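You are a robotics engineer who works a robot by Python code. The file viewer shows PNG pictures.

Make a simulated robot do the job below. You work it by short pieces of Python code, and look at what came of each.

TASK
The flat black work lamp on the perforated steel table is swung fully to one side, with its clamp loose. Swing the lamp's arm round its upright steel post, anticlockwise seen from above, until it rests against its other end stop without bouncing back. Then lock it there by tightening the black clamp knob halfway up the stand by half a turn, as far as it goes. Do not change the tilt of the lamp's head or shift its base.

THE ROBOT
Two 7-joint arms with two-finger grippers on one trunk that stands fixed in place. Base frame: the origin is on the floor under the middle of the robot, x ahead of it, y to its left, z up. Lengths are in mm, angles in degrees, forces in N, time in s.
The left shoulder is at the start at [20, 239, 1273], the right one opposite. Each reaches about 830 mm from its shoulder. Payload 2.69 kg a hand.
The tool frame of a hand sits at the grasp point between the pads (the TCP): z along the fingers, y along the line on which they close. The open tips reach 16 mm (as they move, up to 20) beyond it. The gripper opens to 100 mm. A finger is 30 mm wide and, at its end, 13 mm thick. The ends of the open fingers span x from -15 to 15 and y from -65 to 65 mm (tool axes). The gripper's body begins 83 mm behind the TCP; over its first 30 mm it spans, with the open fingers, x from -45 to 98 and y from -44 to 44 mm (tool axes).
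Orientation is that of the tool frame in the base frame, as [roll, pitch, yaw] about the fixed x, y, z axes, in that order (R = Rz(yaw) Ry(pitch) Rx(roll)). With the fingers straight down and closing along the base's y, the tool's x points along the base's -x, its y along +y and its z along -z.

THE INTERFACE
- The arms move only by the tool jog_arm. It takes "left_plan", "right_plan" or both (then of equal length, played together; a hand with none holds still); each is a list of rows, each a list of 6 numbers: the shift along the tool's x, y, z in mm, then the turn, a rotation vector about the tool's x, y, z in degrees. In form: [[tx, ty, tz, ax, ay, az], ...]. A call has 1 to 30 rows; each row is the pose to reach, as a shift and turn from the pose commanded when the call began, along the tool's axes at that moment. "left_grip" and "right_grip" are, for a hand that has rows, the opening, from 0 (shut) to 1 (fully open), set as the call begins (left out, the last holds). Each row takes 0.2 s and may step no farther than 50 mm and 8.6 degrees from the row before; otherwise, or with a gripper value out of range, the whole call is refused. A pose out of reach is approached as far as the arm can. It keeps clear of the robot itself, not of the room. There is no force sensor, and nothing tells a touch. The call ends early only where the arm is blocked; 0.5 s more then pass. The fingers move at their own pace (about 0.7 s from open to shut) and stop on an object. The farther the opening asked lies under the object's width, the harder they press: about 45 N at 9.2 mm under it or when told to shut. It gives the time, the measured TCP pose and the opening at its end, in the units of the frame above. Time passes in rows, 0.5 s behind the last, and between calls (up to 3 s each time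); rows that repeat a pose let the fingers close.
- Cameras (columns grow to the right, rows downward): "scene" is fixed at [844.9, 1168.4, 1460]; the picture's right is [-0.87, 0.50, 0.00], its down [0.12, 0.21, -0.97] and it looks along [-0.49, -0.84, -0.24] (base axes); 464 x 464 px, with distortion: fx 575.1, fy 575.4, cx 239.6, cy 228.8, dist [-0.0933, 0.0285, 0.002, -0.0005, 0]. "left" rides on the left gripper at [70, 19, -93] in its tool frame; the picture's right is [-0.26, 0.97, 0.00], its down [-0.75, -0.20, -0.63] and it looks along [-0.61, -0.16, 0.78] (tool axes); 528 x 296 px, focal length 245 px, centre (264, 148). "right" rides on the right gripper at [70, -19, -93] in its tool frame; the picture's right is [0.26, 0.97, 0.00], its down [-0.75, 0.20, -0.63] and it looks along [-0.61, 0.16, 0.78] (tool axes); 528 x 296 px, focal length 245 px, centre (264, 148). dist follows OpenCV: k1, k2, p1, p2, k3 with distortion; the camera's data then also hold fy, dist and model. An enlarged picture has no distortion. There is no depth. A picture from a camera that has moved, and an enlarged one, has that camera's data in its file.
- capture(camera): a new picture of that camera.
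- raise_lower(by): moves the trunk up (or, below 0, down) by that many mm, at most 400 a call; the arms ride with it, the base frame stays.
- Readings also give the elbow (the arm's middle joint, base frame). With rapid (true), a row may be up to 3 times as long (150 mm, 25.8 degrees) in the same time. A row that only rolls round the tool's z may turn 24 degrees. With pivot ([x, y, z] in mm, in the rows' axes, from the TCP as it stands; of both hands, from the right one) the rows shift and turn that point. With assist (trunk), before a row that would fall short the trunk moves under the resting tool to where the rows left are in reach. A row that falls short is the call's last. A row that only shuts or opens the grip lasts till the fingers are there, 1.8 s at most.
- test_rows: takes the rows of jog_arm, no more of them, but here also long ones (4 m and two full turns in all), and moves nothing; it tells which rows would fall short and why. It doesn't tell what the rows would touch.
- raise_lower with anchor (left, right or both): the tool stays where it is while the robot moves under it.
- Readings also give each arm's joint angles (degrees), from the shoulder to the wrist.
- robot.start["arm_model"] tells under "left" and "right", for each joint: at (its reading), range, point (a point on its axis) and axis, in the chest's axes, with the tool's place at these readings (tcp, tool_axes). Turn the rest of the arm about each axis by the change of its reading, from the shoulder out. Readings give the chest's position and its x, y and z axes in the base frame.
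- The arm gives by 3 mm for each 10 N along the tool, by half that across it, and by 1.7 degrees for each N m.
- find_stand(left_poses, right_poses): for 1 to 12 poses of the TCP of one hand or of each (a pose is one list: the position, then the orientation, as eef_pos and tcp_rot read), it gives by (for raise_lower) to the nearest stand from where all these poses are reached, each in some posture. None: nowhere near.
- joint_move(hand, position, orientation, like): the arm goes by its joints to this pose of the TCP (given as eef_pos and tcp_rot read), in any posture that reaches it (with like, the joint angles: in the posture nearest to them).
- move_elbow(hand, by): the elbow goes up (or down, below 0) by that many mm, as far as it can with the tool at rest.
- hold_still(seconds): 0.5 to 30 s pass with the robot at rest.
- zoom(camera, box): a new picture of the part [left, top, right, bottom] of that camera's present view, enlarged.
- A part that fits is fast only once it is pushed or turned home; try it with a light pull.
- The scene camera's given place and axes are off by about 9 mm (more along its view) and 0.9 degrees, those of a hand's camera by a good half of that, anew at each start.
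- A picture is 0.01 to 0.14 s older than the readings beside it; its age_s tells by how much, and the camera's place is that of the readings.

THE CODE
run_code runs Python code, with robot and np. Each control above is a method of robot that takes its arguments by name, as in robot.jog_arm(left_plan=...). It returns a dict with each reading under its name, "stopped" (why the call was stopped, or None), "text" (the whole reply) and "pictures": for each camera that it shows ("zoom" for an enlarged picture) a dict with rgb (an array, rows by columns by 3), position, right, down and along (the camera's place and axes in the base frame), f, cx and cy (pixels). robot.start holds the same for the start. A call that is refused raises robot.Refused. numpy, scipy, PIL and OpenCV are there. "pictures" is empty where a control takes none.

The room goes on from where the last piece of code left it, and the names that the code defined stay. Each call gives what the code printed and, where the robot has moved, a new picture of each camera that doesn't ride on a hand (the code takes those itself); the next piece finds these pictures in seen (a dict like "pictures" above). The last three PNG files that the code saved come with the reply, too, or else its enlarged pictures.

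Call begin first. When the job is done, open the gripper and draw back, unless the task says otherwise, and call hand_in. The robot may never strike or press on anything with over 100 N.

Request:
begin()

```text
The code runs in /workdir/runs/start0.
time: 0.0
left_eef_pos: [298.3, 427.5, 1377.8]
left_tcp_rot: [-179.8, -0.8, -180.0]
left_width: 99.9
left_joint angles: [171.9, -11.2, -50.6, 99.2, 13.5, -84.5, -51.6]
left_elbow: [81.2, 198.0, 1588.3]
right_eef_pos: [359.2, 62.4, 1330.1]
right_tcp_rot: [-179.8, 0.0, 179.9]
right_width: 100.2
right_joint angles: [160.3, -8.6, 50.0, 80.7, -10.7, -79.7, 51.7]
right_elbow: [144.3, -167.7, 1564.4]
trunk travel left (down, up): [-500.0, 190.0]
chest position: [21.5, -0.3, 1272.8]
chest axes: [[0.9999, 0.0003, -0.0172], [-0.0003, 1.0, -0.0001], [0.0172, 0.0001, 0.9999]]
at 0 s; pictures: scene
```

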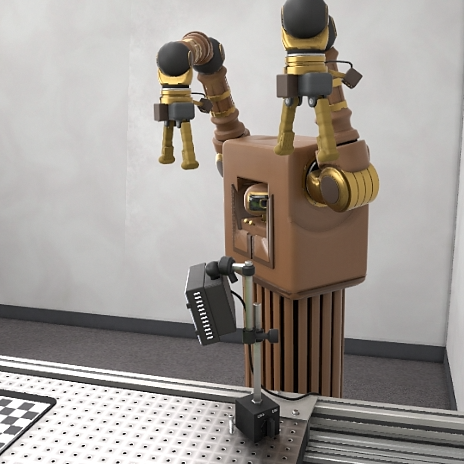

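```python
from PIL import Image
import json
print(robot.start.keys())
print(robot.start['arm_model'])
def save(p,name,scale=1):
    im=Image.fromarray(p['rgb'].astype(np.uint8))
    if scale!=1: im=im.resize((int(im.width*scale),int(im.height*scale)),Image.LANCZOS)
    im.save(name)
def info(p): print({k:(np.round(v,4).tolist() if not isinstance(v,str) else v) for k,v in p.items() if k!='rgb'}, p['rgb'].shape)
z=robot.zoom(camera='scene',box=[160,240,340,460]); print(z['text'])
Z0=z['pictures']['zoom']; info(Z0); save(Z0,'z0.png',2)
l=robot.capture(camera='left')['pictures']['left']; info(l); save(l,'l.png',2)
r=robot.capture(camera='right')['pictures']['right']; info(r); save(r,'r.png',2)
L0,R0=l,r
```

```text
dict_keys(['stopped', 'text', 'time', 'left_eef_pos', 'left_tcp_rot', 'left_width', 'left_joint angles', 'left_elbow', 'right_eef_pos', 'right_tcp_rot', 'right_width', 'right_joint angles', 'right_elbow', 'trunk travel left (down, up)', 'chest position', 'chest axes', 'pictures', 'arm_model'])
{'left': {'at': [171.92, -11.18, -50.59, 99.23, 13.53, -84.54, -51.55], 'range': [[-66.0, 170.0], [-23.0, 147.0], [-147.0, 147.0], [2.0, 144.0], [-164.0, 164.0], [-115.0, 115.0], [-172.0, 172.0]], 'point': [[-1.9, 169.7, 0.4], [-1.9, 238.7, 0.4], [9.9, 220.0, 94.6], [56.4, 198.6, 316.4], [122.1, 270.8, 336.9], [247.7, 428.5, 319.3], [248.7, 428.3, 264.3]], 'axis': [[0.0, -1.0, -0.0001], [-0.9923, 0.0, 0.1235], [-0.1211, 0.194, -0.9735], [-0.7515, 0.6228, 0.2176], [-0.6206, -0.7793, 0.0867], [0.783, -0.6218, 0.0159], [-0.0178, 0.0032, 0.9998]], 'slides': [False, False, False, False, False, False, False], 'tcp': [251.3, 427.8, 114.4], 'tool_axes': [[-0.9998, 0.0, -0.0178], [0.0001, 1.0, -0.0032], [0.0178, -0.0032, -0.9998]]}, 'right': {'at': [160.33, -8.58, 50.0, 80.71, -10.7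, -79.75, 51.67], 'range': [[-66.0, 170.0], [-23.0, 147.0], [-147.0, 147.0], [2.0, 144.0], [-164.0, 164.0], [-115.0, 115.0], [-172.0, 172.0]], 'point': [[-1.9, -169.9, 0.4], [-1.9, -238.9, 0.4], [28.8, -224.4, 91.0], [117.2, -168.4, 293.1], [182.4, -94.2, 306.8], [307.0, 62.0, 274.6], [308.9, 61.8, 219.7]], 'axis': [[0.0, -1.0, -0.0001], [0.9473, 0.0, -0.3205], [0.3169, 0.1492, 0.9367], [-0.7564, 0.6356, 0.1546], [0.6159, 0.7716, -0.159], [0.7841, -0.6199, 0.029], [0.0347, -0.0029, -0.9994]], 'slides': [False, False, False, False, False, False, False], 'tcp': [314.2, 61.4, 69.7], 'tool_axes': [[-0.9994, -0.0003, -0.0347], [-0.0002, 1.0, -0.0029], [0.0347, -0.0029, -0.9994]]}}
2.08 times; it has an f, cx and cy of its own
{'position': [844.9, 1168.4, 1460.0], 'right': [-0.8655, 0.5009, 0.0], 'down': [0.1192, 0.2059, -0.9713], 'along': [-0.4865, -0.8406, -0.238], 'f': 1194.5, 'cx': 209.8, 'cy': -23.3, 'age_s': 0.098} (464, 464, 3)
{'position': [230.0, 446.5, 1472.3], 'right': [0.2586, 0.9659, -0.0067], 'down': [0.7607, -0.1994, 0.6177], 'along': [0.5954, -0.1648, -0.7864], 'f': 245.3, 'cx': 264.0, 'cy': 148.0, 'age_s': 0.083} (296, 528, 3)
{'position': [289.8, 43.0, 1423.6], 'right': [-0.2595, 0.9657, -0.0036], 'down': [0.7508, 0.2041, 0.6282], 'along': [0.6074, 0.1602, -0.778], 'f': 245.3, 'cx': 264.0, 'cy': 148.0, 'age_s': 0.091} (296, 528, 3)
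at 0 s; pictures: z0.png, l.png, r.png
```

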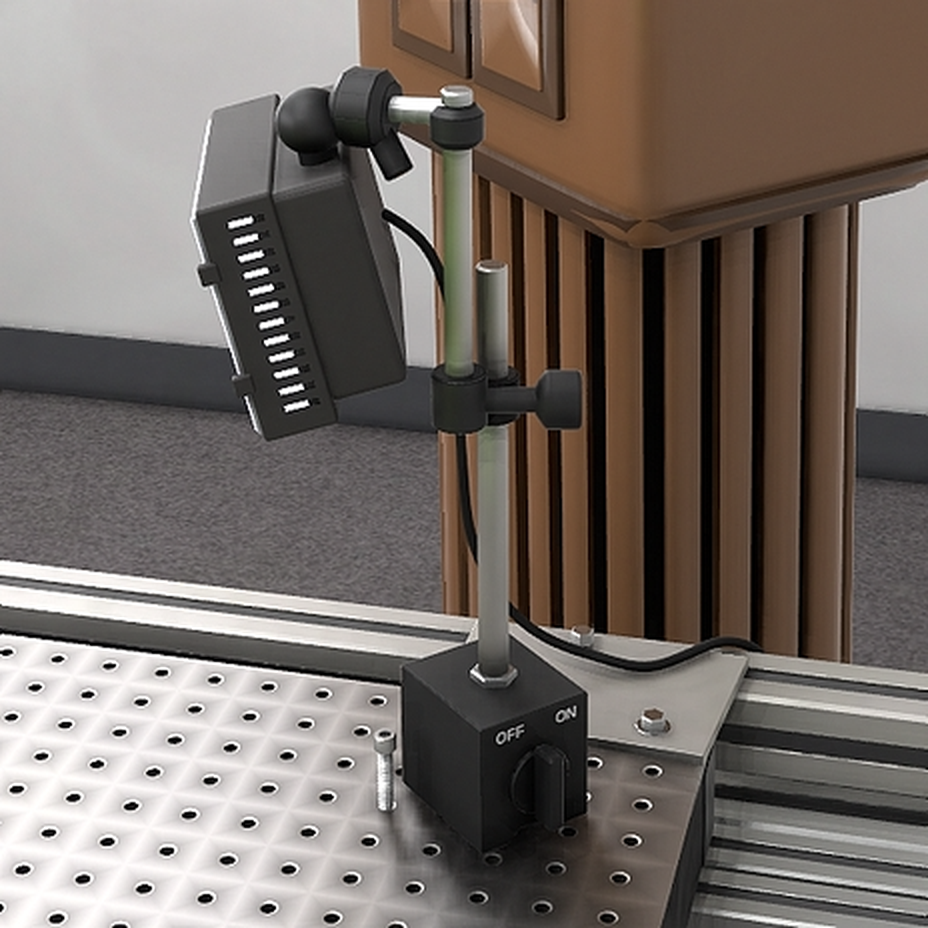

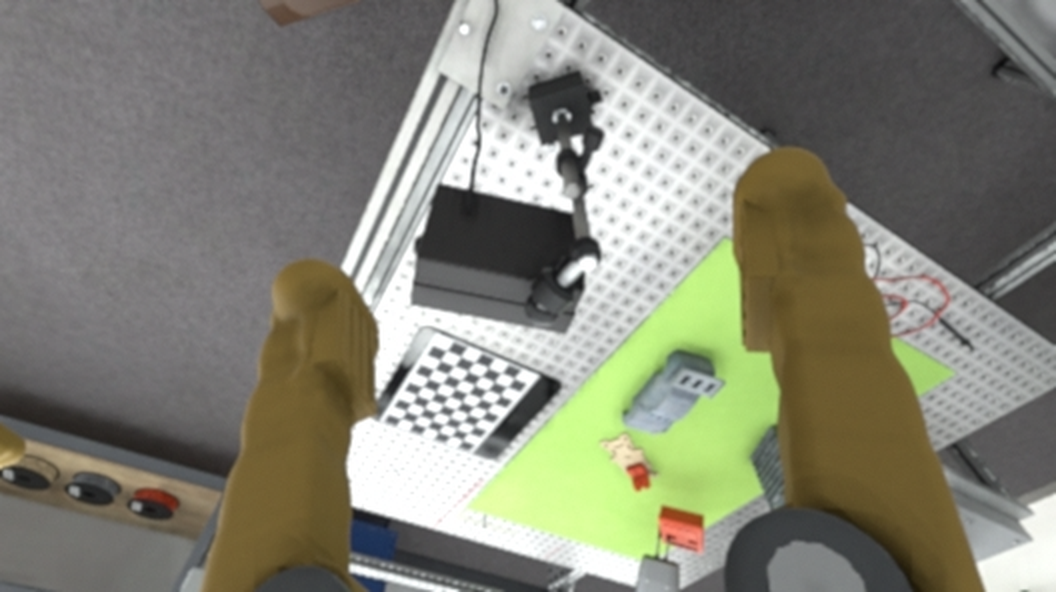

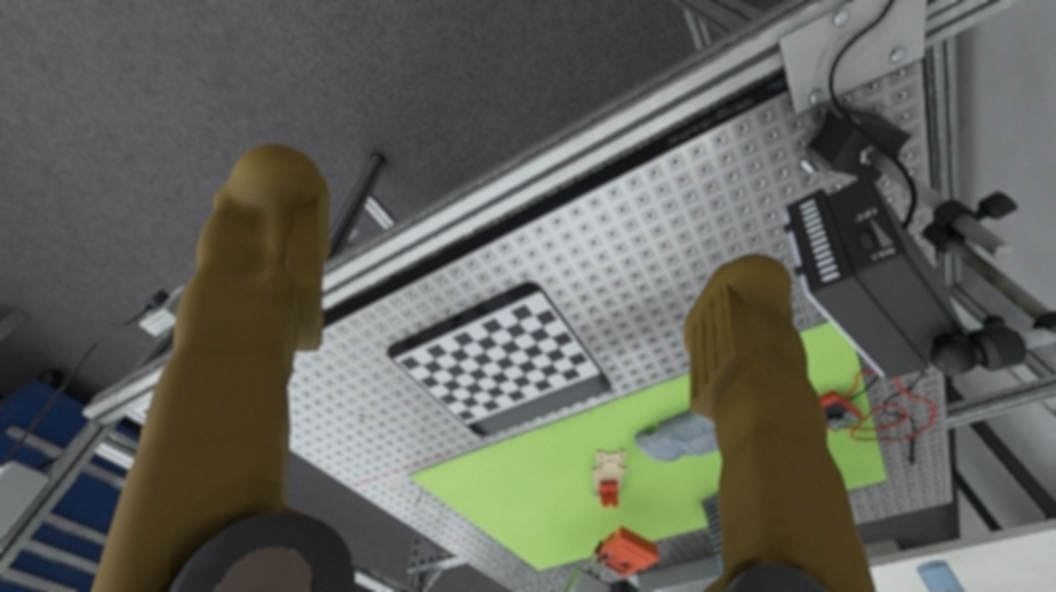

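```python
z=robot.zoom(camera='scene',box=[220,295,298,373]); Z1=z['pictures']['zoom']; info(Z1); save(Z1,'z1.png',2)
z=robot.zoom(camera='left',box=[190,20,350,180]); Z2=z['pictures']['zoom']; info(Z2); save(Z2,'z2.png',3)
z=robot.zoom(camera='right',box=[368,40,528,200]); Z3=z['pictures']['zoom']; info(Z3); save(Z3,'z3.png',3)
```

```text
{'position': [844.9, 1168.4, 1460.0], 'right': [-0.8655, 0.5009, 0.0], 'down': [0.1192, 0.2059, -0.9713], 'along': [-0.4865, -0.8406, -0.238], 'f': 3390.4, 'cx': 116.6, 'cy': -390.1, 'age_s': 0.098} (464, 464, 3)
{'position': [230.0, 446.5, 1472.3], 'right': [0.2586, 0.9659, -0.0067], 'down': [0.7607, -0.1994, 0.6177], 'along': [0.5954, -0.1648, -0.7864], 'f': 453.7, 'cx': 252.9, 'cy': 236.8, 'age_s': 0.083} (296, 528, 3)
{'position': [289.8, 43.0, 1423.6], 'right': [-0.2595, 0.9657, -0.0036], 'down': [0.7508, 0.2041, 0.6282], 'along': [0.6074, 0.1602, -0.778], 'f': 453.7, 'cx': 39.6, 'cy': 199.8, 'age_s': 0.091} (296, 528, 3)
at 0 s; pictures: z1.png, z2.png, z3.png
```

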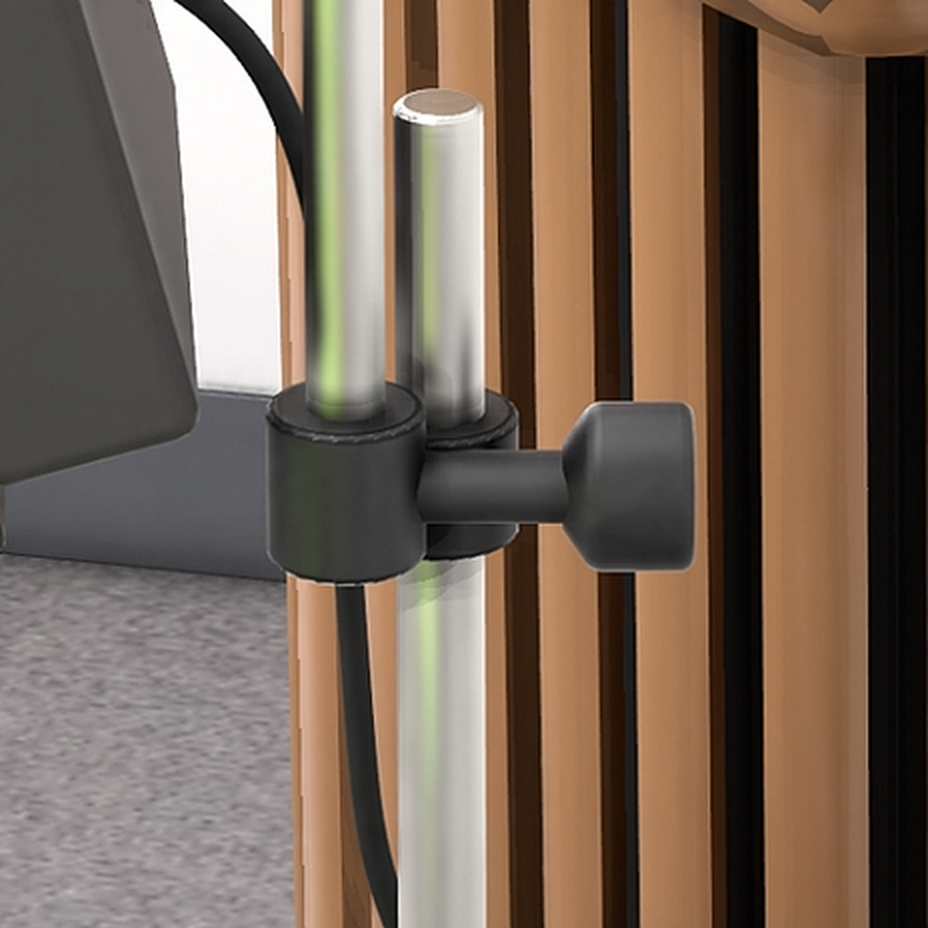

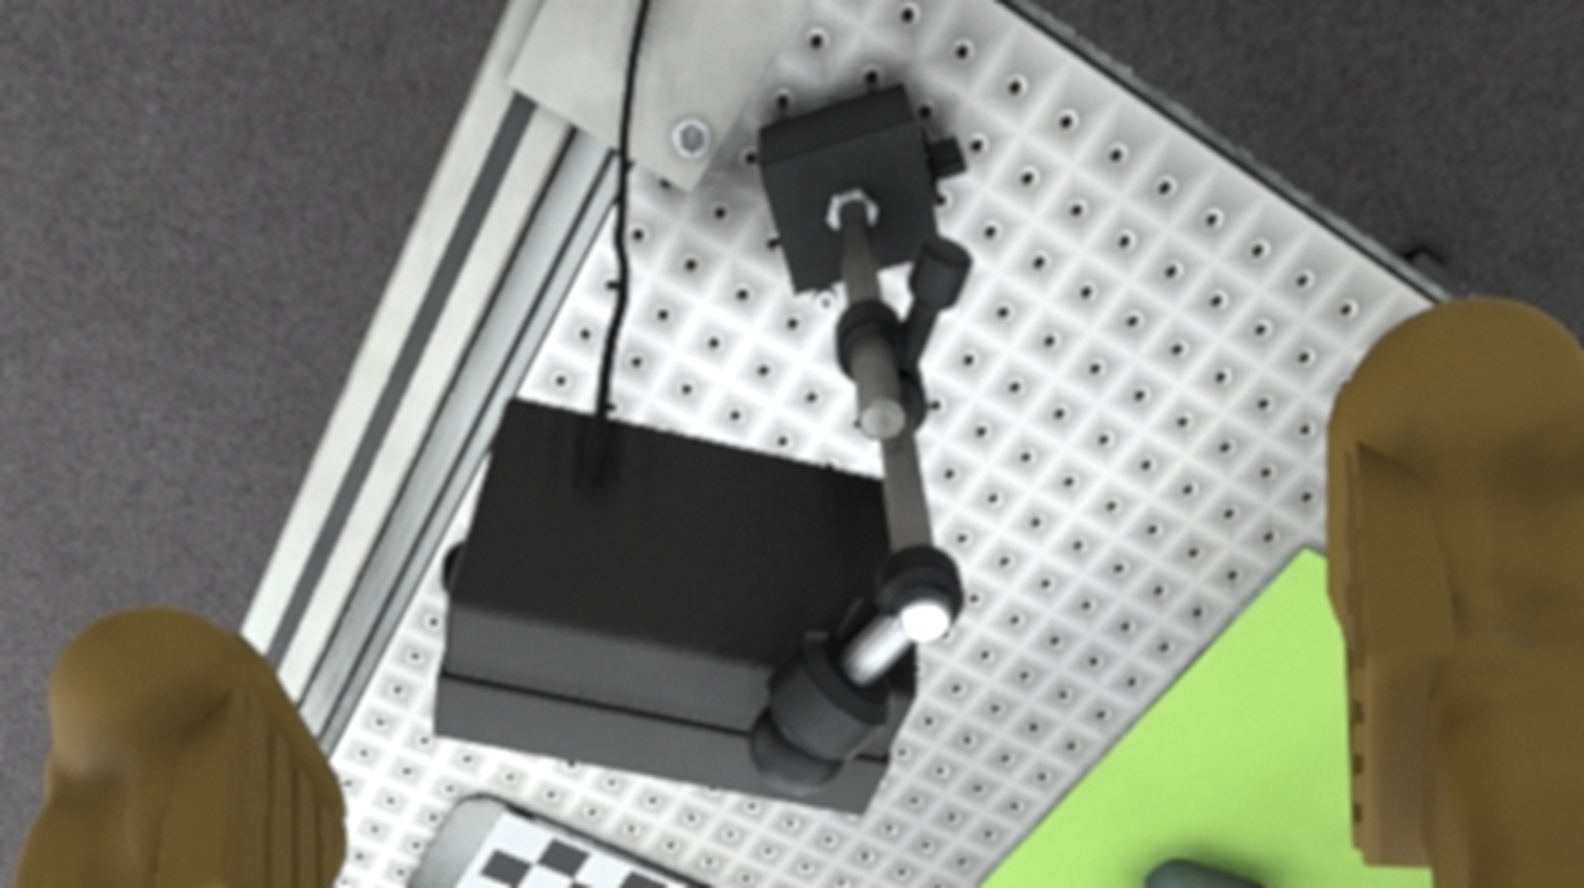

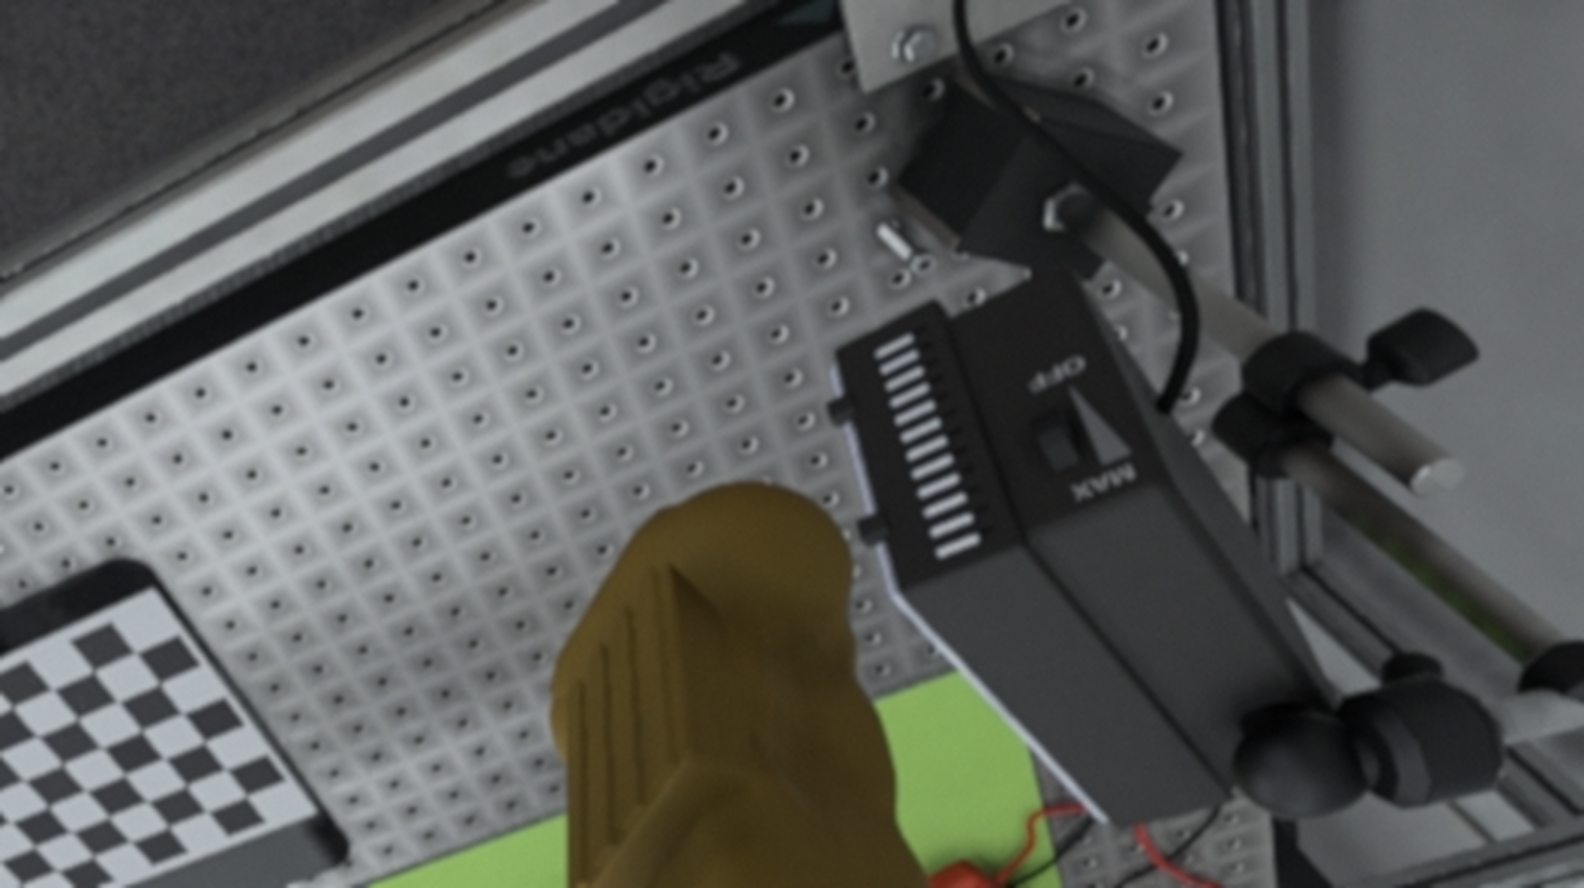

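```python
from scipy.spatial.transform import Rotation as Rot
def ray(p,u,v,s=1):
    u=(u+0.5)/s-0.5; v=(v+0.5)/s-0.5
    d=np.array(p['along'])+np.array(p['right'])*(u-p['cx'])/p['f']+np.array(p['down'])*(v-p['cy'])/p['f']
    return np.array(p['position'],float), d/np.linalg.norm(d)
def tri(*rays):
    A=np.zeros((3,3));b=np.zeros(3)
    for o,d in rays:
        M=np.eye(3)-np.outer(d,d);A+=M;b+=M@o
    x=np.linalg.solve(A,b)
    return np.round(x,1),[round(float(np.linalg.norm(np.cross(x-o,d))),1) for o,d in rays]
def proj(p,X,s=1):
    d=np.array(X,float)-np.array(p['position'])
    z=d@np.array(p['along'])
    return (np.array([p['cx']+p['f']*(d@np.array(p['right']))/z,p['cy']+p['f']*(d@np.array(p['down']))/z])+0.5)*s-0.5
print('post top',tri(ray(Z1,440,105,2),ray(Z2,882,417,3),ray(Z3,1437,476,3)))
print('post base',tri(ray(Z0,494,675,2),ray(Z2,852,210,3),ray(Z3,1068,210,3)))
print('knob',tri(ray(Z1,640,486,2),ray(Z2,940,272,3),ray(Z3,1425,347,3)))
print('rod top',tri(ray(Z0,457,92,2),ray(Z2,925,620,3)))
print('ball',tri(ray(Z0,308,120,2),ray(Z2,797,745,3),ray(Z3,1298,760,3)))
print('rod collar',tri(ray(Z1,346,490,2),ray(Z2,895,395,3),ray(Z3,1270,430,3)))
print('post collar',tri(ray(Z1,442,480,2),ray(Z2,870,335,3),ray(Z3,1298,375,3)))
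print('ball nut',tri(ray(Z0,365,108,2),ray(Z2,828,695,3),ray(Z3,1425,742,3)))
print('screw',tri(ray(Z0,385,737,2),ray(Z2,826,302,3),ray(Z3,922,263,3)))
print('lamp corner near top front',tri(ray(Z0,193,217,2),ray(Z2,865,812,3),ray(Z3,1105,825,3)))
print('lamp corner far top front',tri(ray(Z0,213,110,2),ray(Z2,436,733,3),ray(Z3,897,595,3)))
```

```text
post top (array([ 394.2,  433.6, 1124.9]), [5.9, 6.5, 4.6])
post base (array([394.2, 432.6, 949.1]), [8.3, 7.0, 5.6])
knob (array([ 377.1,  457.6, 1074.5]), [6.2, 7.2, 4.9])
rod top (array([ 412.2,  438.6, 1202.3]), [5.5, 5.5])
ball (array([ 452.5,  394.9, 1184.2]), [5.5, 7.5, 4.0])
rod collar (array([ 411.7,  437. , 1074.1]), [6.7, 7.6, 5.1])
post collar (array([ 393.9,  433.6, 1070.1]), [6.4, 6.0, 4.3])
ball nut (array([ 434.6,  408.4, 1190.3]), [5.1, 6.7, 2.8])
screw (array([434.4, 413.1, 923.9]), [8.9, 8.8, 6.2])
lamp corner near top front (array([ 506.1,  402.5, 1157.1]), [6.7, 7.1, 4.9])
lamp corner far top front (array([ 444.1,  288. , 1158.3]), [7.1, 5.9, 3.3])
at 0 s; pictures: none, as the robot has not moved
```

```python
import cv2
def rectify(p,z,x0,x1,y0,y1,res=2):
    xs=np.arange(x0,x1,1/res); ys=np.arange(y0,y1,1/res)
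    # image: rows = -x (x up), cols = -y
    X,Y=np.meshgrid(xs[::-1],ys[::-1],indexing='ij')
    D=np.stack([X,Y,np.full_like(X,z)],-1)-np.array(p['position'])
    zz=D@np.array(p['along'])
    u=p['cx']+p['f']*(D@np.array(p['right']))/zz; v=p['cy']+p['f']*(D@np.array(p['down']))/zz
    return cv2.remap(p['rgb'].astype(np.uint8),u.astype(np.float32),v.astype(np.float32),cv2.INTER_CUBIC)
ZS=robot.zoom(camera='scene',box=[100,264,300,464])['pictures']['zoom']
ims=[rectify(p,895,280,630,200,600,1.5) for p in (ZS,Z2,Z3)]
Image.fromarray(np.hstack(ims)).save('rect.png')
save(ZS,'zs.png',2)
```

```text
at 0 s; pictures: rect.png, zs.png
```

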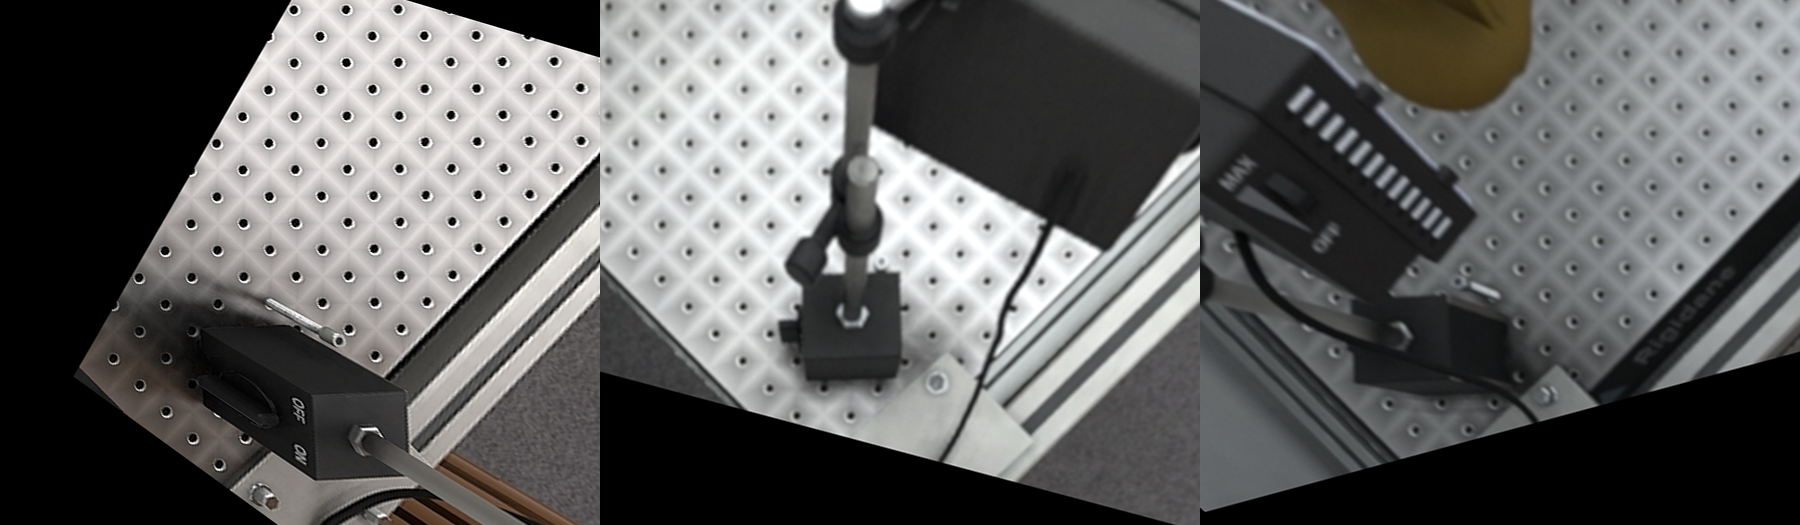

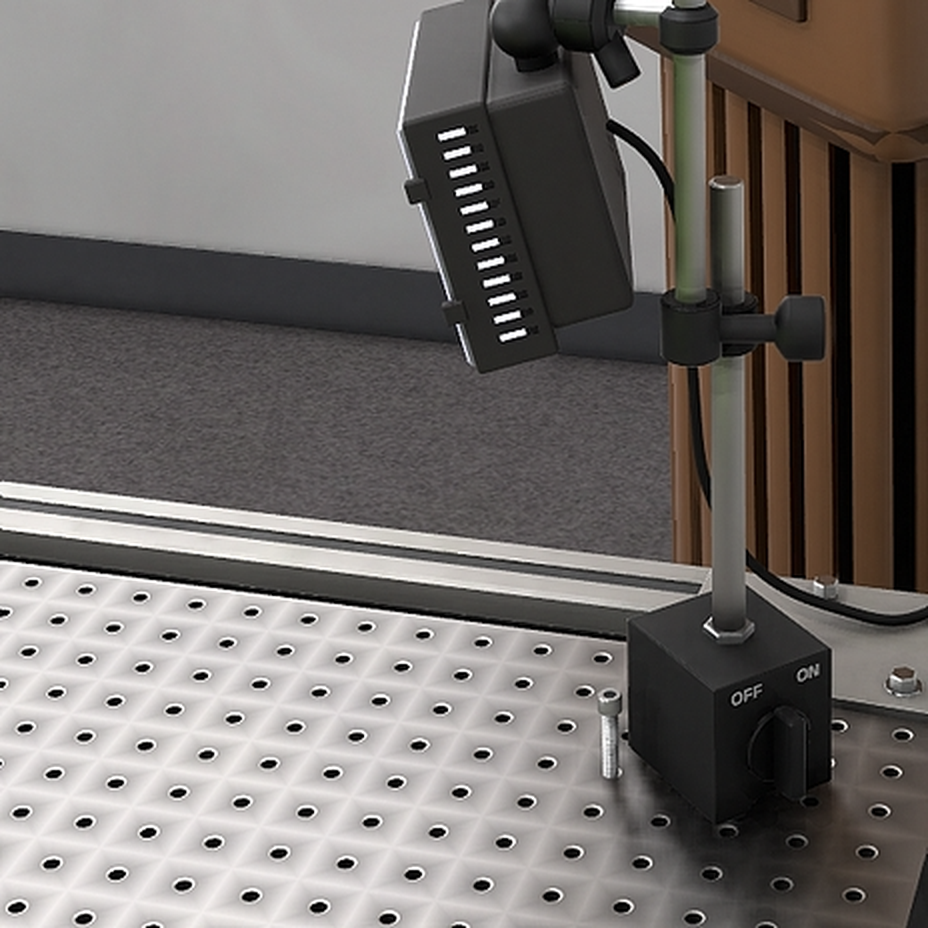

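```python
S={k:v for k,v in robot.start.items()}
def upd(r):
    for k,v in r.items():
        if k not in('pictures',): S[k]=v
    return r
def RR(rpy): return Rot.from_euler('xyz',rpy,degrees=True).as_matrix()
def RPY(R): return Rot.from_matrix(R).as_euler('xyz',degrees=True)
def meas(h): return np.array(S[h+'_eef_pos'],float),RR(S[h+'_tcp_rot'])
CMD={h:meas(h) for h in('left','right')}
def rows_for(h,poses,base=None):
    p0,R0=base or CMD[h]
    return [list(R0.T@(np.array(p)-p0))+list(Rot.from_matrix(R0.T@R).as_rotvec(degrees=True)) for p,R in poses]
def interp(a,b,step=25,ang=6):
    (p0,R0),(p1,R1)=a,b
    p1=np.array(p1,float)
    rv=Rot.from_matrix(R0.T@R1).as_rotvec()
    n=max(1,int(np.ceil(max(np.linalg.norm(p1-p0)/step,np.degrees(np.linalg.norm(rv))/ang))))
    return [(p0+(p1-p0)*i/n,R0@Rot.from_rotvec(rv*i/n).as_matrix()) for i in range(1,n+1)]
def state(h):
    p,R=meas(h)
    e=Rot.from_matrix(R@CMD[h][1].T).as_rotvec(degrees=True)
    print(h,'t',S['time'],'pos',p,'err',np.round(p-CMD[h][0],1),'roterr',np.round(e,2),'w',S[h+'_width'],'q',S[h+'_joint angles'],'elb',S[h+'_elbow'],'stopped',S['stopped'])
def run(h,poses,grip=None,quiet=False):
    for i in range(0,len(poses),30):
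        ch=poses[i:i+30]
        kw={h+'_plan':[[float(x) for x in r] for r in rows_for(h,ch)]}
        if grip is not None: kw[h+'_grip']=grip
        r=upd(robot.jog_arm(**kw))
        if r['stopped']:
            print('STOPPED',r['text']); CMD[h]=meas(h); return False
        CMD[h]=(np.array(ch[-1][0],float),ch[-1][1])
    if not quiet: state(h)
    return True
def goto(h,p,R=None,step=25,ang=6,grip=None,quiet=False):
    if R is None: R=CMD[h][1]
    return run(h,interp(CMD[h],(p,R),step,ang),grip,quiet)
def test(h,poses):
    r=robot.test_rows(**{h+'_plan':[[float(x) for x in r] for r in rows_for(h,poses)]}); print(r['text']); return r
def Rz(a): return Rot.from_euler('z',a,degrees=True).as_matrix()
def Ry(a): return Rot.from_euler('y',a,degrees=True).as_matrix()
def Rx(a): return Rot.from_euler('x',a,degrees=True).as_matrix()
RD=np.diag([-1.,1,-1])
print(z['text']); print(robot.capture(camera='left').keys())
test('left',[((340,420,1320),RD),((380,380,1310),Rz(45)@RD),((400,380,1310),Rz(90)@RD),((380,480,1310),Rz(0)@RD),((400,500,1310),Rz(-60)@RD)])
```

```text
1.85 times; it has an f, cx and cy of its own
dict_keys(['stopped', 'text', 'taken', 'pictures'])
every row is in reach
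at 0 s; pictures: scene
```

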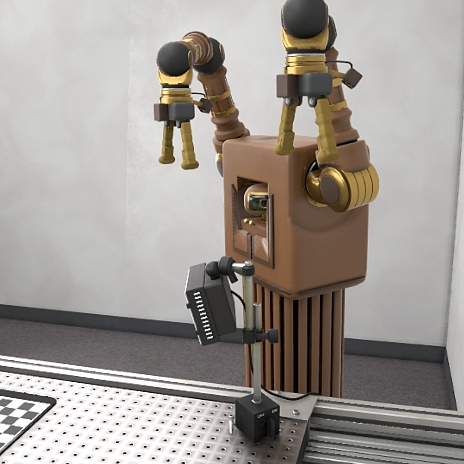

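```python
VIEWS=[]
def snap(h,box=None,keep=True):
    if box is None: p=robot.capture(camera=h)['pictures'][h]
    else: p=robot.zoom(camera=h,box=[float(b) for b in box])['pictures']['zoom']
    p=dict(p); p['cam']=h
    if h!='scene': p['pose']=meas(h)
    if keep: VIEWS.append(p)
    return p
for p,h in((L0,'left'),(Z2,'left'),(R0,'right'),(Z3,'right')):
    p=dict(p); p['cam']=h; p['pose']=meas(h); VIEWS.append(p)
def look(h,X,half=60,keep=True):
    f=snap(h,keep=keep)
    u,v=proj(f,X)
    W,H=(464,464) if h=='scene' else (528,296)
    hw=half*W/H
    u=np.clip(u,hw,W-hw); v=np.clip(v,half,H-half)
    return f,snap(h,[u-hw,v-half,u+hw,v+half],keep)
out=[]
for P,R in [((360,420,1310),RD),((380,400,1310),Rz(45)@RD),((400,400,1310),Rz(90)@RD)]:
    goto('left',P,R)
    robot.hold_still(seconds=0.5)
    out.append(look('left',(410,420,1080),70))
Image.fromarray(np.vstack([np.hstack([a['rgb'],b['rgb']]) for a,b in out]).astype(np.uint8)).resize((1584,1332),Image.LANCZOS).save('v.png')
```

```text
left t 2.2 pos [ 359.   419.4 1309.7] err [-1.  -0.6 -0.3] roterr [-0.1  0.  -0.1] w 99.9 q [164.0, -9.2, -44.8, 101.7, 19.2, -73.3, -48.3] elb [129.9, 208.8, 1576.3] stopped None
left t 4.9 pos [ 378.4  398.8 1310.8] err [-1.6 -1.2  0.8] roterr [-0.28  0.14  0.4 ] w 99.9 q [154.9, -17.3, -53.3, 99.6, 31.5, -79.4, -9.8] elb [168.6, 167.5, 1553.5] stopped None
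left t 7.5 pos [ 399.6  399.6 1309.9] err [-0.4 -0.4 -0.1] roterr [-0.   0.3  0.1] w 99.9 q [149.3, -18.3, -57.3, 95.6, 36.1, -82.3, 33.5] elb [192.8, 163.1, 1534.1] stopped None
at 8 s; pictures: scene, v.png
```

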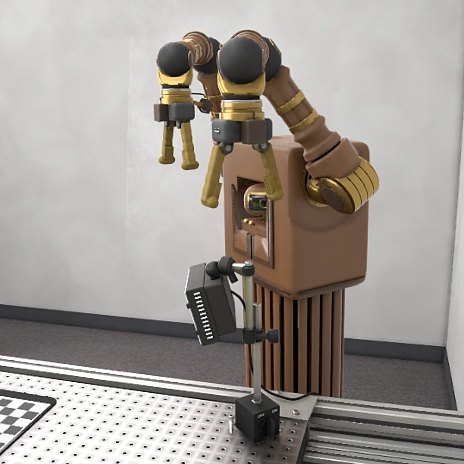

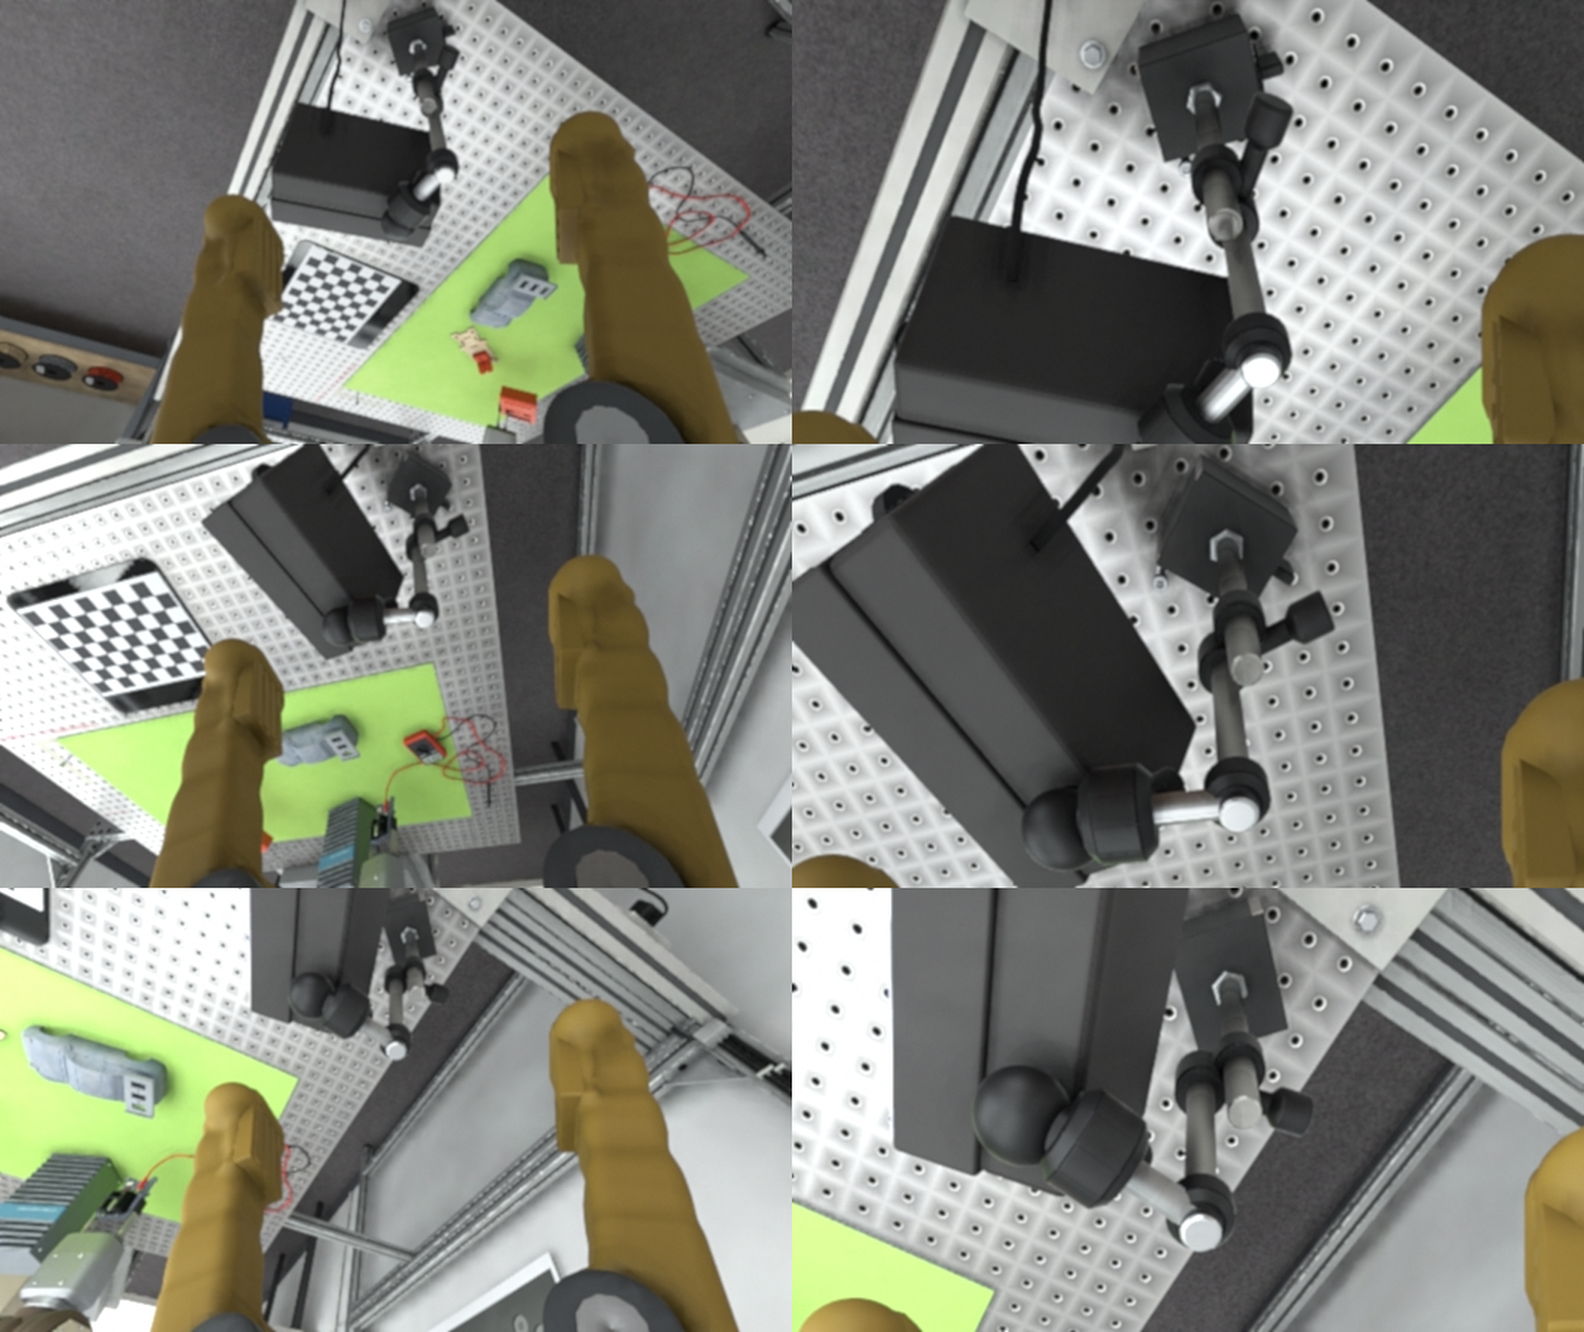

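```python
out=[]
for P,R in [((400,420,1310),Rz(60)@Ry(25)@RD),((400,440,1310),Rz(0)@Ry(30)@RD),((390,470,1310),Rz(-50)@Ry(20)@RD),((370,470,1310),Rz(-30)@Rx(-25)@RD),((400,420,1310),Rz(0)@Rx(25)@Ry(10)@RD)]:
    goto('left',P,R)
    upd(robot.hold_still(seconds=0.5)); state('left')
    out.append(look('left',(410,420,1080),70))
Image.fromarray(np.vstack([np.hstack([a['rgb'],b['rgb']]) for a,b in out]).astype(np.uint8)).save('v.png')
```

```text
left t 10.0 pos [ 398.4  419.  1309.6] err [-1.6 -1.  -0.4] roterr [-0.21  0.23  0.06] w 99.9 q [147.5, 3.9, -47.3, 76.1, 27.2, -103.0, 12.1] elb [207.2, 283.3, 1535.2] stopped None
left t 10.5 pos [ 397.6  420.4 1309.3] err [-2.4  0.4 -0.7] roterr [-0.13  0.18  0.26] w 99.9 q [147.5, 3.9, -47.3, 76.3, 27.2, -102.9, 12.1] elb [210.8, 281.3, 1530.3] stopped None
left t 13.2 pos [ 398.3  438.7 1310.9] err [-1.7 -1.3  0.9] roterr [-0.09  0.2   0.15] w 99.9 q [145.0, 4.2, -34.3, 69.2, -0.2, -103.7, -34.6] elb [221.8, 279.0, 1522.0] stopped None
left t 13.7 pos [ 398.2  438.8 1310.9] err [-1.8 -1.2  0.9] roterr [-0.09  0.2   0.15] w 99.9 q [145.0, 4.2, -34.3, 69.2, -0.2, -103.7, -34.6] elb [221.8, 279.0, 1522.0] stopped None
left t 16.3 pos [ 387.   470.9 1310.6] err [-3.   0.9  0.6] roterr [-0.16  0.35 -0.06] w 99.9 q [161.7, 5.8, -25.7, 88.0, -16.6, -77.8, -72.1] elb [143.5, 282.8, 1567.4] stopped None
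left t 16.8 pos [ 386.9  470.8 1310.8] err [-3.1  0.8  0.8] roterr [-0.16  0.35  0.04] w 99.9 q [161.7, 5.8, -25.7, 88.0, -16.6, -77.8, -72.1] elb [143.5, 282.8, 1567.4] stopped None
left t 19.3 pos [ 370.   468.8 1309.3] err [ 0.  -1.2 -0.7] roterr [ 0.01  0.22 -0.2 ] w 99.9 q [160.6, 23.3, -28.5, 74.2, 1.6, -99.3, -63.4] elb [140.5, 382.0, 1537.3] stopped None
left t 19.8 pos [ 369.9  468.9 1309.3] err [-0.1 -1.1 -0.7] roterr [ 0.01  0.22 -0.2 ] w 99.9 q [160.6, 23.2, -28.5, 74.3, 1.6, -99.3, -63.5] elb [140.5, 382.0, 1537.3] stopped None
left t 22.3 pos [ 397.3  420.5 1307.1] err [-2.7  0.5 -2.9] roterr [0.16 0.06 0.01] w 99.9 q [156.2, -16.5, -36.2, 96.0, 0.3, -68.8, -26.7] elb [167.5, 167.5, 1551.5] stopped None
left t 22.8 pos [ 397.3  420.5 1307.2] err [-2.7  0.5 -2.8] roterr [-0.04  0.04 -0.06] w 99.9 q [156.2, -16.4, -36.2, 96.0, 0.3, -68.8, -26.8] elb [168.8, 164.1, 1551.4] stopped None
at 23 s; pictures: scene, v.png
```

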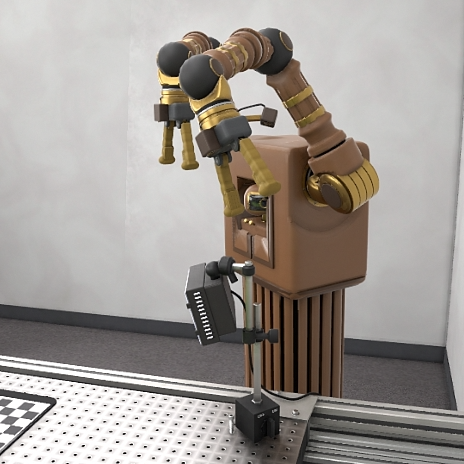

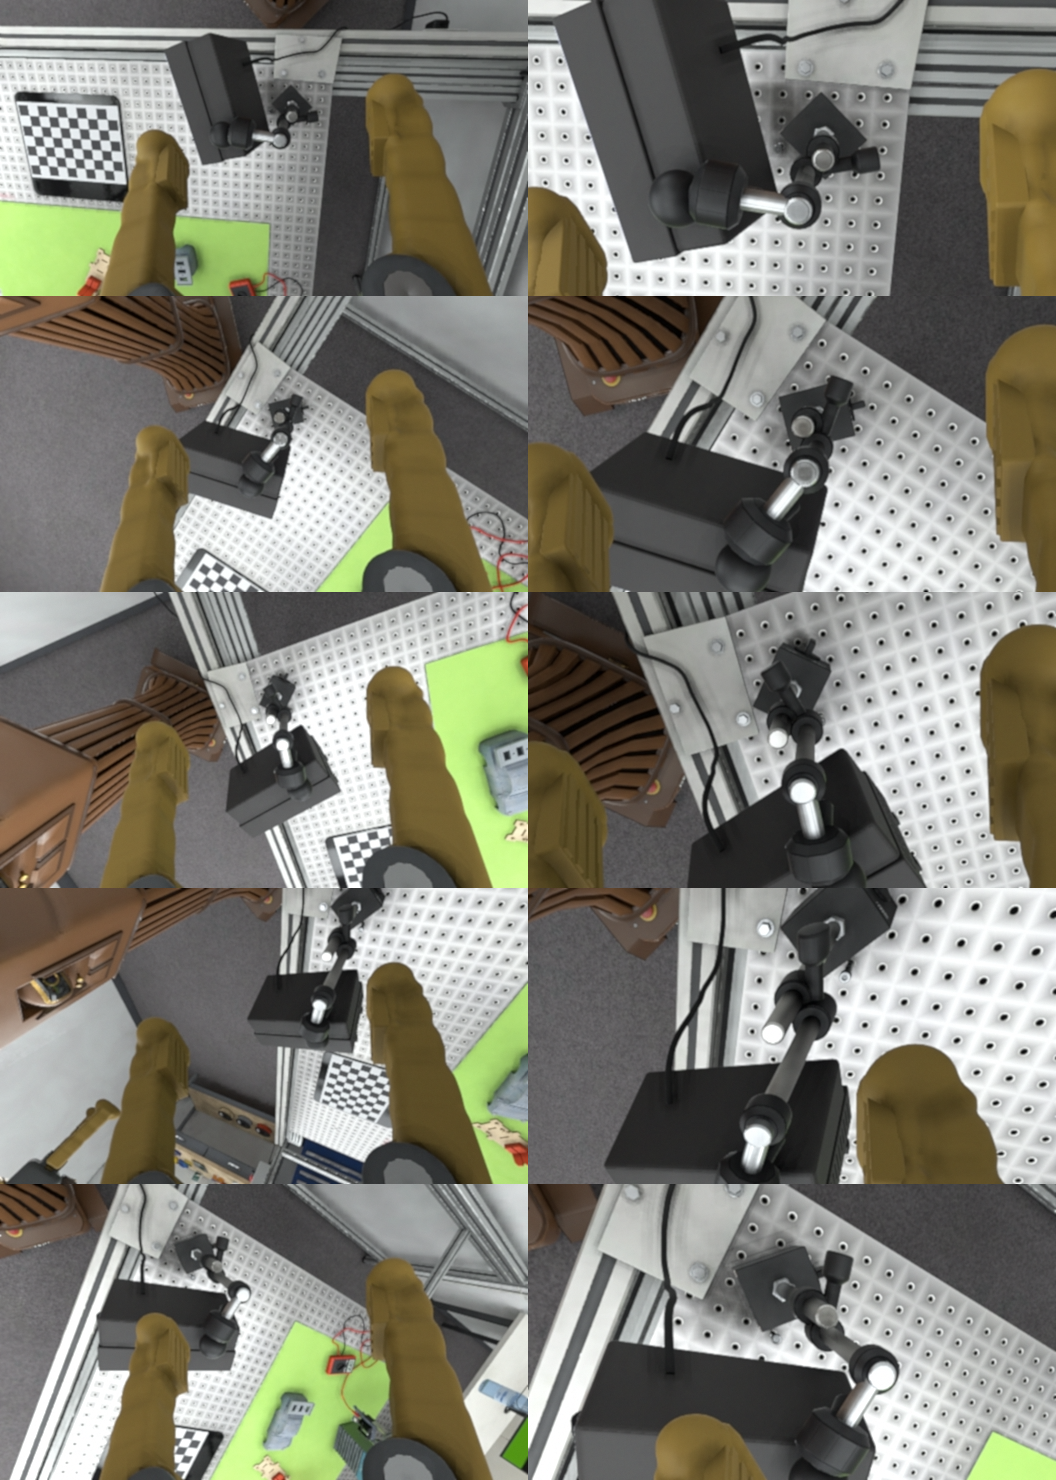

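```python
from scipy import ndimage as ndi
from scipy.optimize import least_squares
def detect(p,z=895,box=(330,800,100,750),res=2):
    x0,x1,y0,y1=box
    im=rectify(p,z,x0,x1,y0,y1,res).astype(float); g=im.mean(2)
    a=ndi.gaussian_filter(g,1.3*res); b=ndi.gaussian_filter(g,4*res)
    mn=ndi.minimum_filter(a,size=int(14*res)+1)
    c=(b-a)/(b+10)
    pk=np.argwhere((a==mn)&(c>0.04)&(b>70))
    pts=[]
    th=np.linspace(0,2*np.pi,12,endpoint=False)
    for i,j in pk:
        if min(i,j)<10*res or i>g.shape[0]-10*res or j>g.shape[1]-10*res: continue
        ring=ndi.map_coordinates(a,[i+7*res*np.sin(th),j+7*res*np.cos(th)],order=1)
        if ring.min()<a[i,j]*1.1 or ring.min()<0.72*ring.max(): continue
        col=im[i-6*res:i+6*res,j-6*res:j+6*res].mean((0,1))
        if np.ptp(col)>22: continue
        di=0.5*(a[i-1,j]-a[i+1,j])/(a[i-1,j]-2*a[i,j]+a[i+1,j]); dj=0.5*(a[i,j-1]-a[i,j+1])/(a[i,j-1]-2*a[i,j]+a[i,j+1])
        pts.append([x1-1/res-(i+di)/res,y1-1/res-(j+dj)/res])
    pts=np.array(pts)
    if len(pts)==0: return pts,pts
    uv=np.array([proj(p,[x,y,z]) for x,y in pts])
    return pts,uv
def lattice(pts,org,yaw=45,pitch=25,seed=(470,450)):
    B=pitch*Rz(yaw)[:2,:2]
    d=np.linalg.norm(pts-np.array(seed),axis=1); o=np.argsort(d)
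    g=(pts-org)@np.linalg.inv(B).T
    near=o[:14]
    off=np.angle(np.exp(2j*np.pi*g[near]).mean(0))/2/np.pi
    ij=np.round(g-off); ok=np.zeros(len(pts),bool); ok[near]=np.abs(g-off-ij)[near].max(1)<0.15
    if ok.sum()<6: return None
    r=d[near].max()
    for it in range(14):
        if ok.sum()>20:
            H,_=cv2.findHomography(pts[ok],ij[ok],0); gg=cv2.perspectiveTransform(pts[None],H)[0]
        else:
            A=np.linalg.lstsq(np.c_[pts[ok],np.ones(ok.sum())],ij[ok],rcond=None)[0]; gg=np.c_[pts,np.ones(len(pts))]@A
        ij=np.round(gg); r*=1.25
        ok=(np.abs(gg-ij).max(1)<0.06)&(d<r)
        if ok.sum()<6: return None
    return ij,ok,off,np.sqrt(((gg-ij)[ok]**2).mean())*pitch
ORG=np.array([436.,413.])
ZS=dict(ZS); ZS['cam']='scene'
for k,p in enumerate(VIEWS+[ZS]):
    pts,uv=detect(p); p['pts'],p['uv']=pts,uv
    r=lattice(pts,ORG) if len(pts)>10 else None
    print(k,p['cam'],round(p['f']),len(pts),None if r is None else (r[1].sum(),np.round(Rz(45)[:2,:2]@r[2]*25,1),round(r[3],2)))
```

```text
0 left 245 100 (np.int64(98), array([7.2, 0.8]), np.float64(0.36))
1 left 454 122 (np.int64(117), array([7.8, 1.5]), np.float64(0.16))
2 right 245 121 (np.int64(117), array([ -3.1, -12.3]), np.float64(0.43))
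3 right 454 130 (np.int64(129), array([ -3.1, -10.2]), np.float64(0.14))
4 left 245 99 (np.int64(98), array([7.2, 2.4]), np.float64(0.31))
5 left 518 73 (np.int64(73), array([7.7, 3.2]), np.float64(0.09))
6 left 245 114 (np.int64(110), array([4.7, 6.5]), np.float64(0.4))
7 left 519 61 (np.int64(60), array([4.7, 7.7]), np.float64(0.08))
8 left 245 85 (np.int64(82), array([1.3, 7.5]), np.float64(0.36))
9 left 518 49 (np.int64(49), array([0.4, 8.8]), np.float64(0.07))
10 left 245 133 (np.int64(130), array([3.9, 2.8]), np.float64(0.33))
11 left 518 46 (np.int64(46), array([3.5, 4.3]), np.float64(0.08))
12 left 245 153 (np.int64(151), array([5.2, 0.1]), np.float64(0.24))
13 left 519 54 (np.int64(54), array([5.5, 1.1]), np.float64(0.08))
14 left 245 132 (np.int64(132), array([ 3.6, -3.9]), np.float64(0.24))
15 left 519 63 (np.int64(63), array([ 4.2, -3.8]), np.float64(0.08))
16 left 245 75 (np.int64(74), array([ 5.7, -3.6]), np.float64(0.22))
17 left 519 40 (np.int64(40), array([ 6.2, -3.4]), np.float64(0.13))
18 left 245 123 (np.int64(120), array([5.5, 4.3]), np.float64(0.37))
19 left 519 66 (np.int64(66), array([5.6, 5.3]), np.float64(0.06))
20 scene 1308 75 (np.int64(74), array([-8.1,  6.7]), np.float64(0.05))
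at 23 s; pictures: none, as the robot has not moved
```

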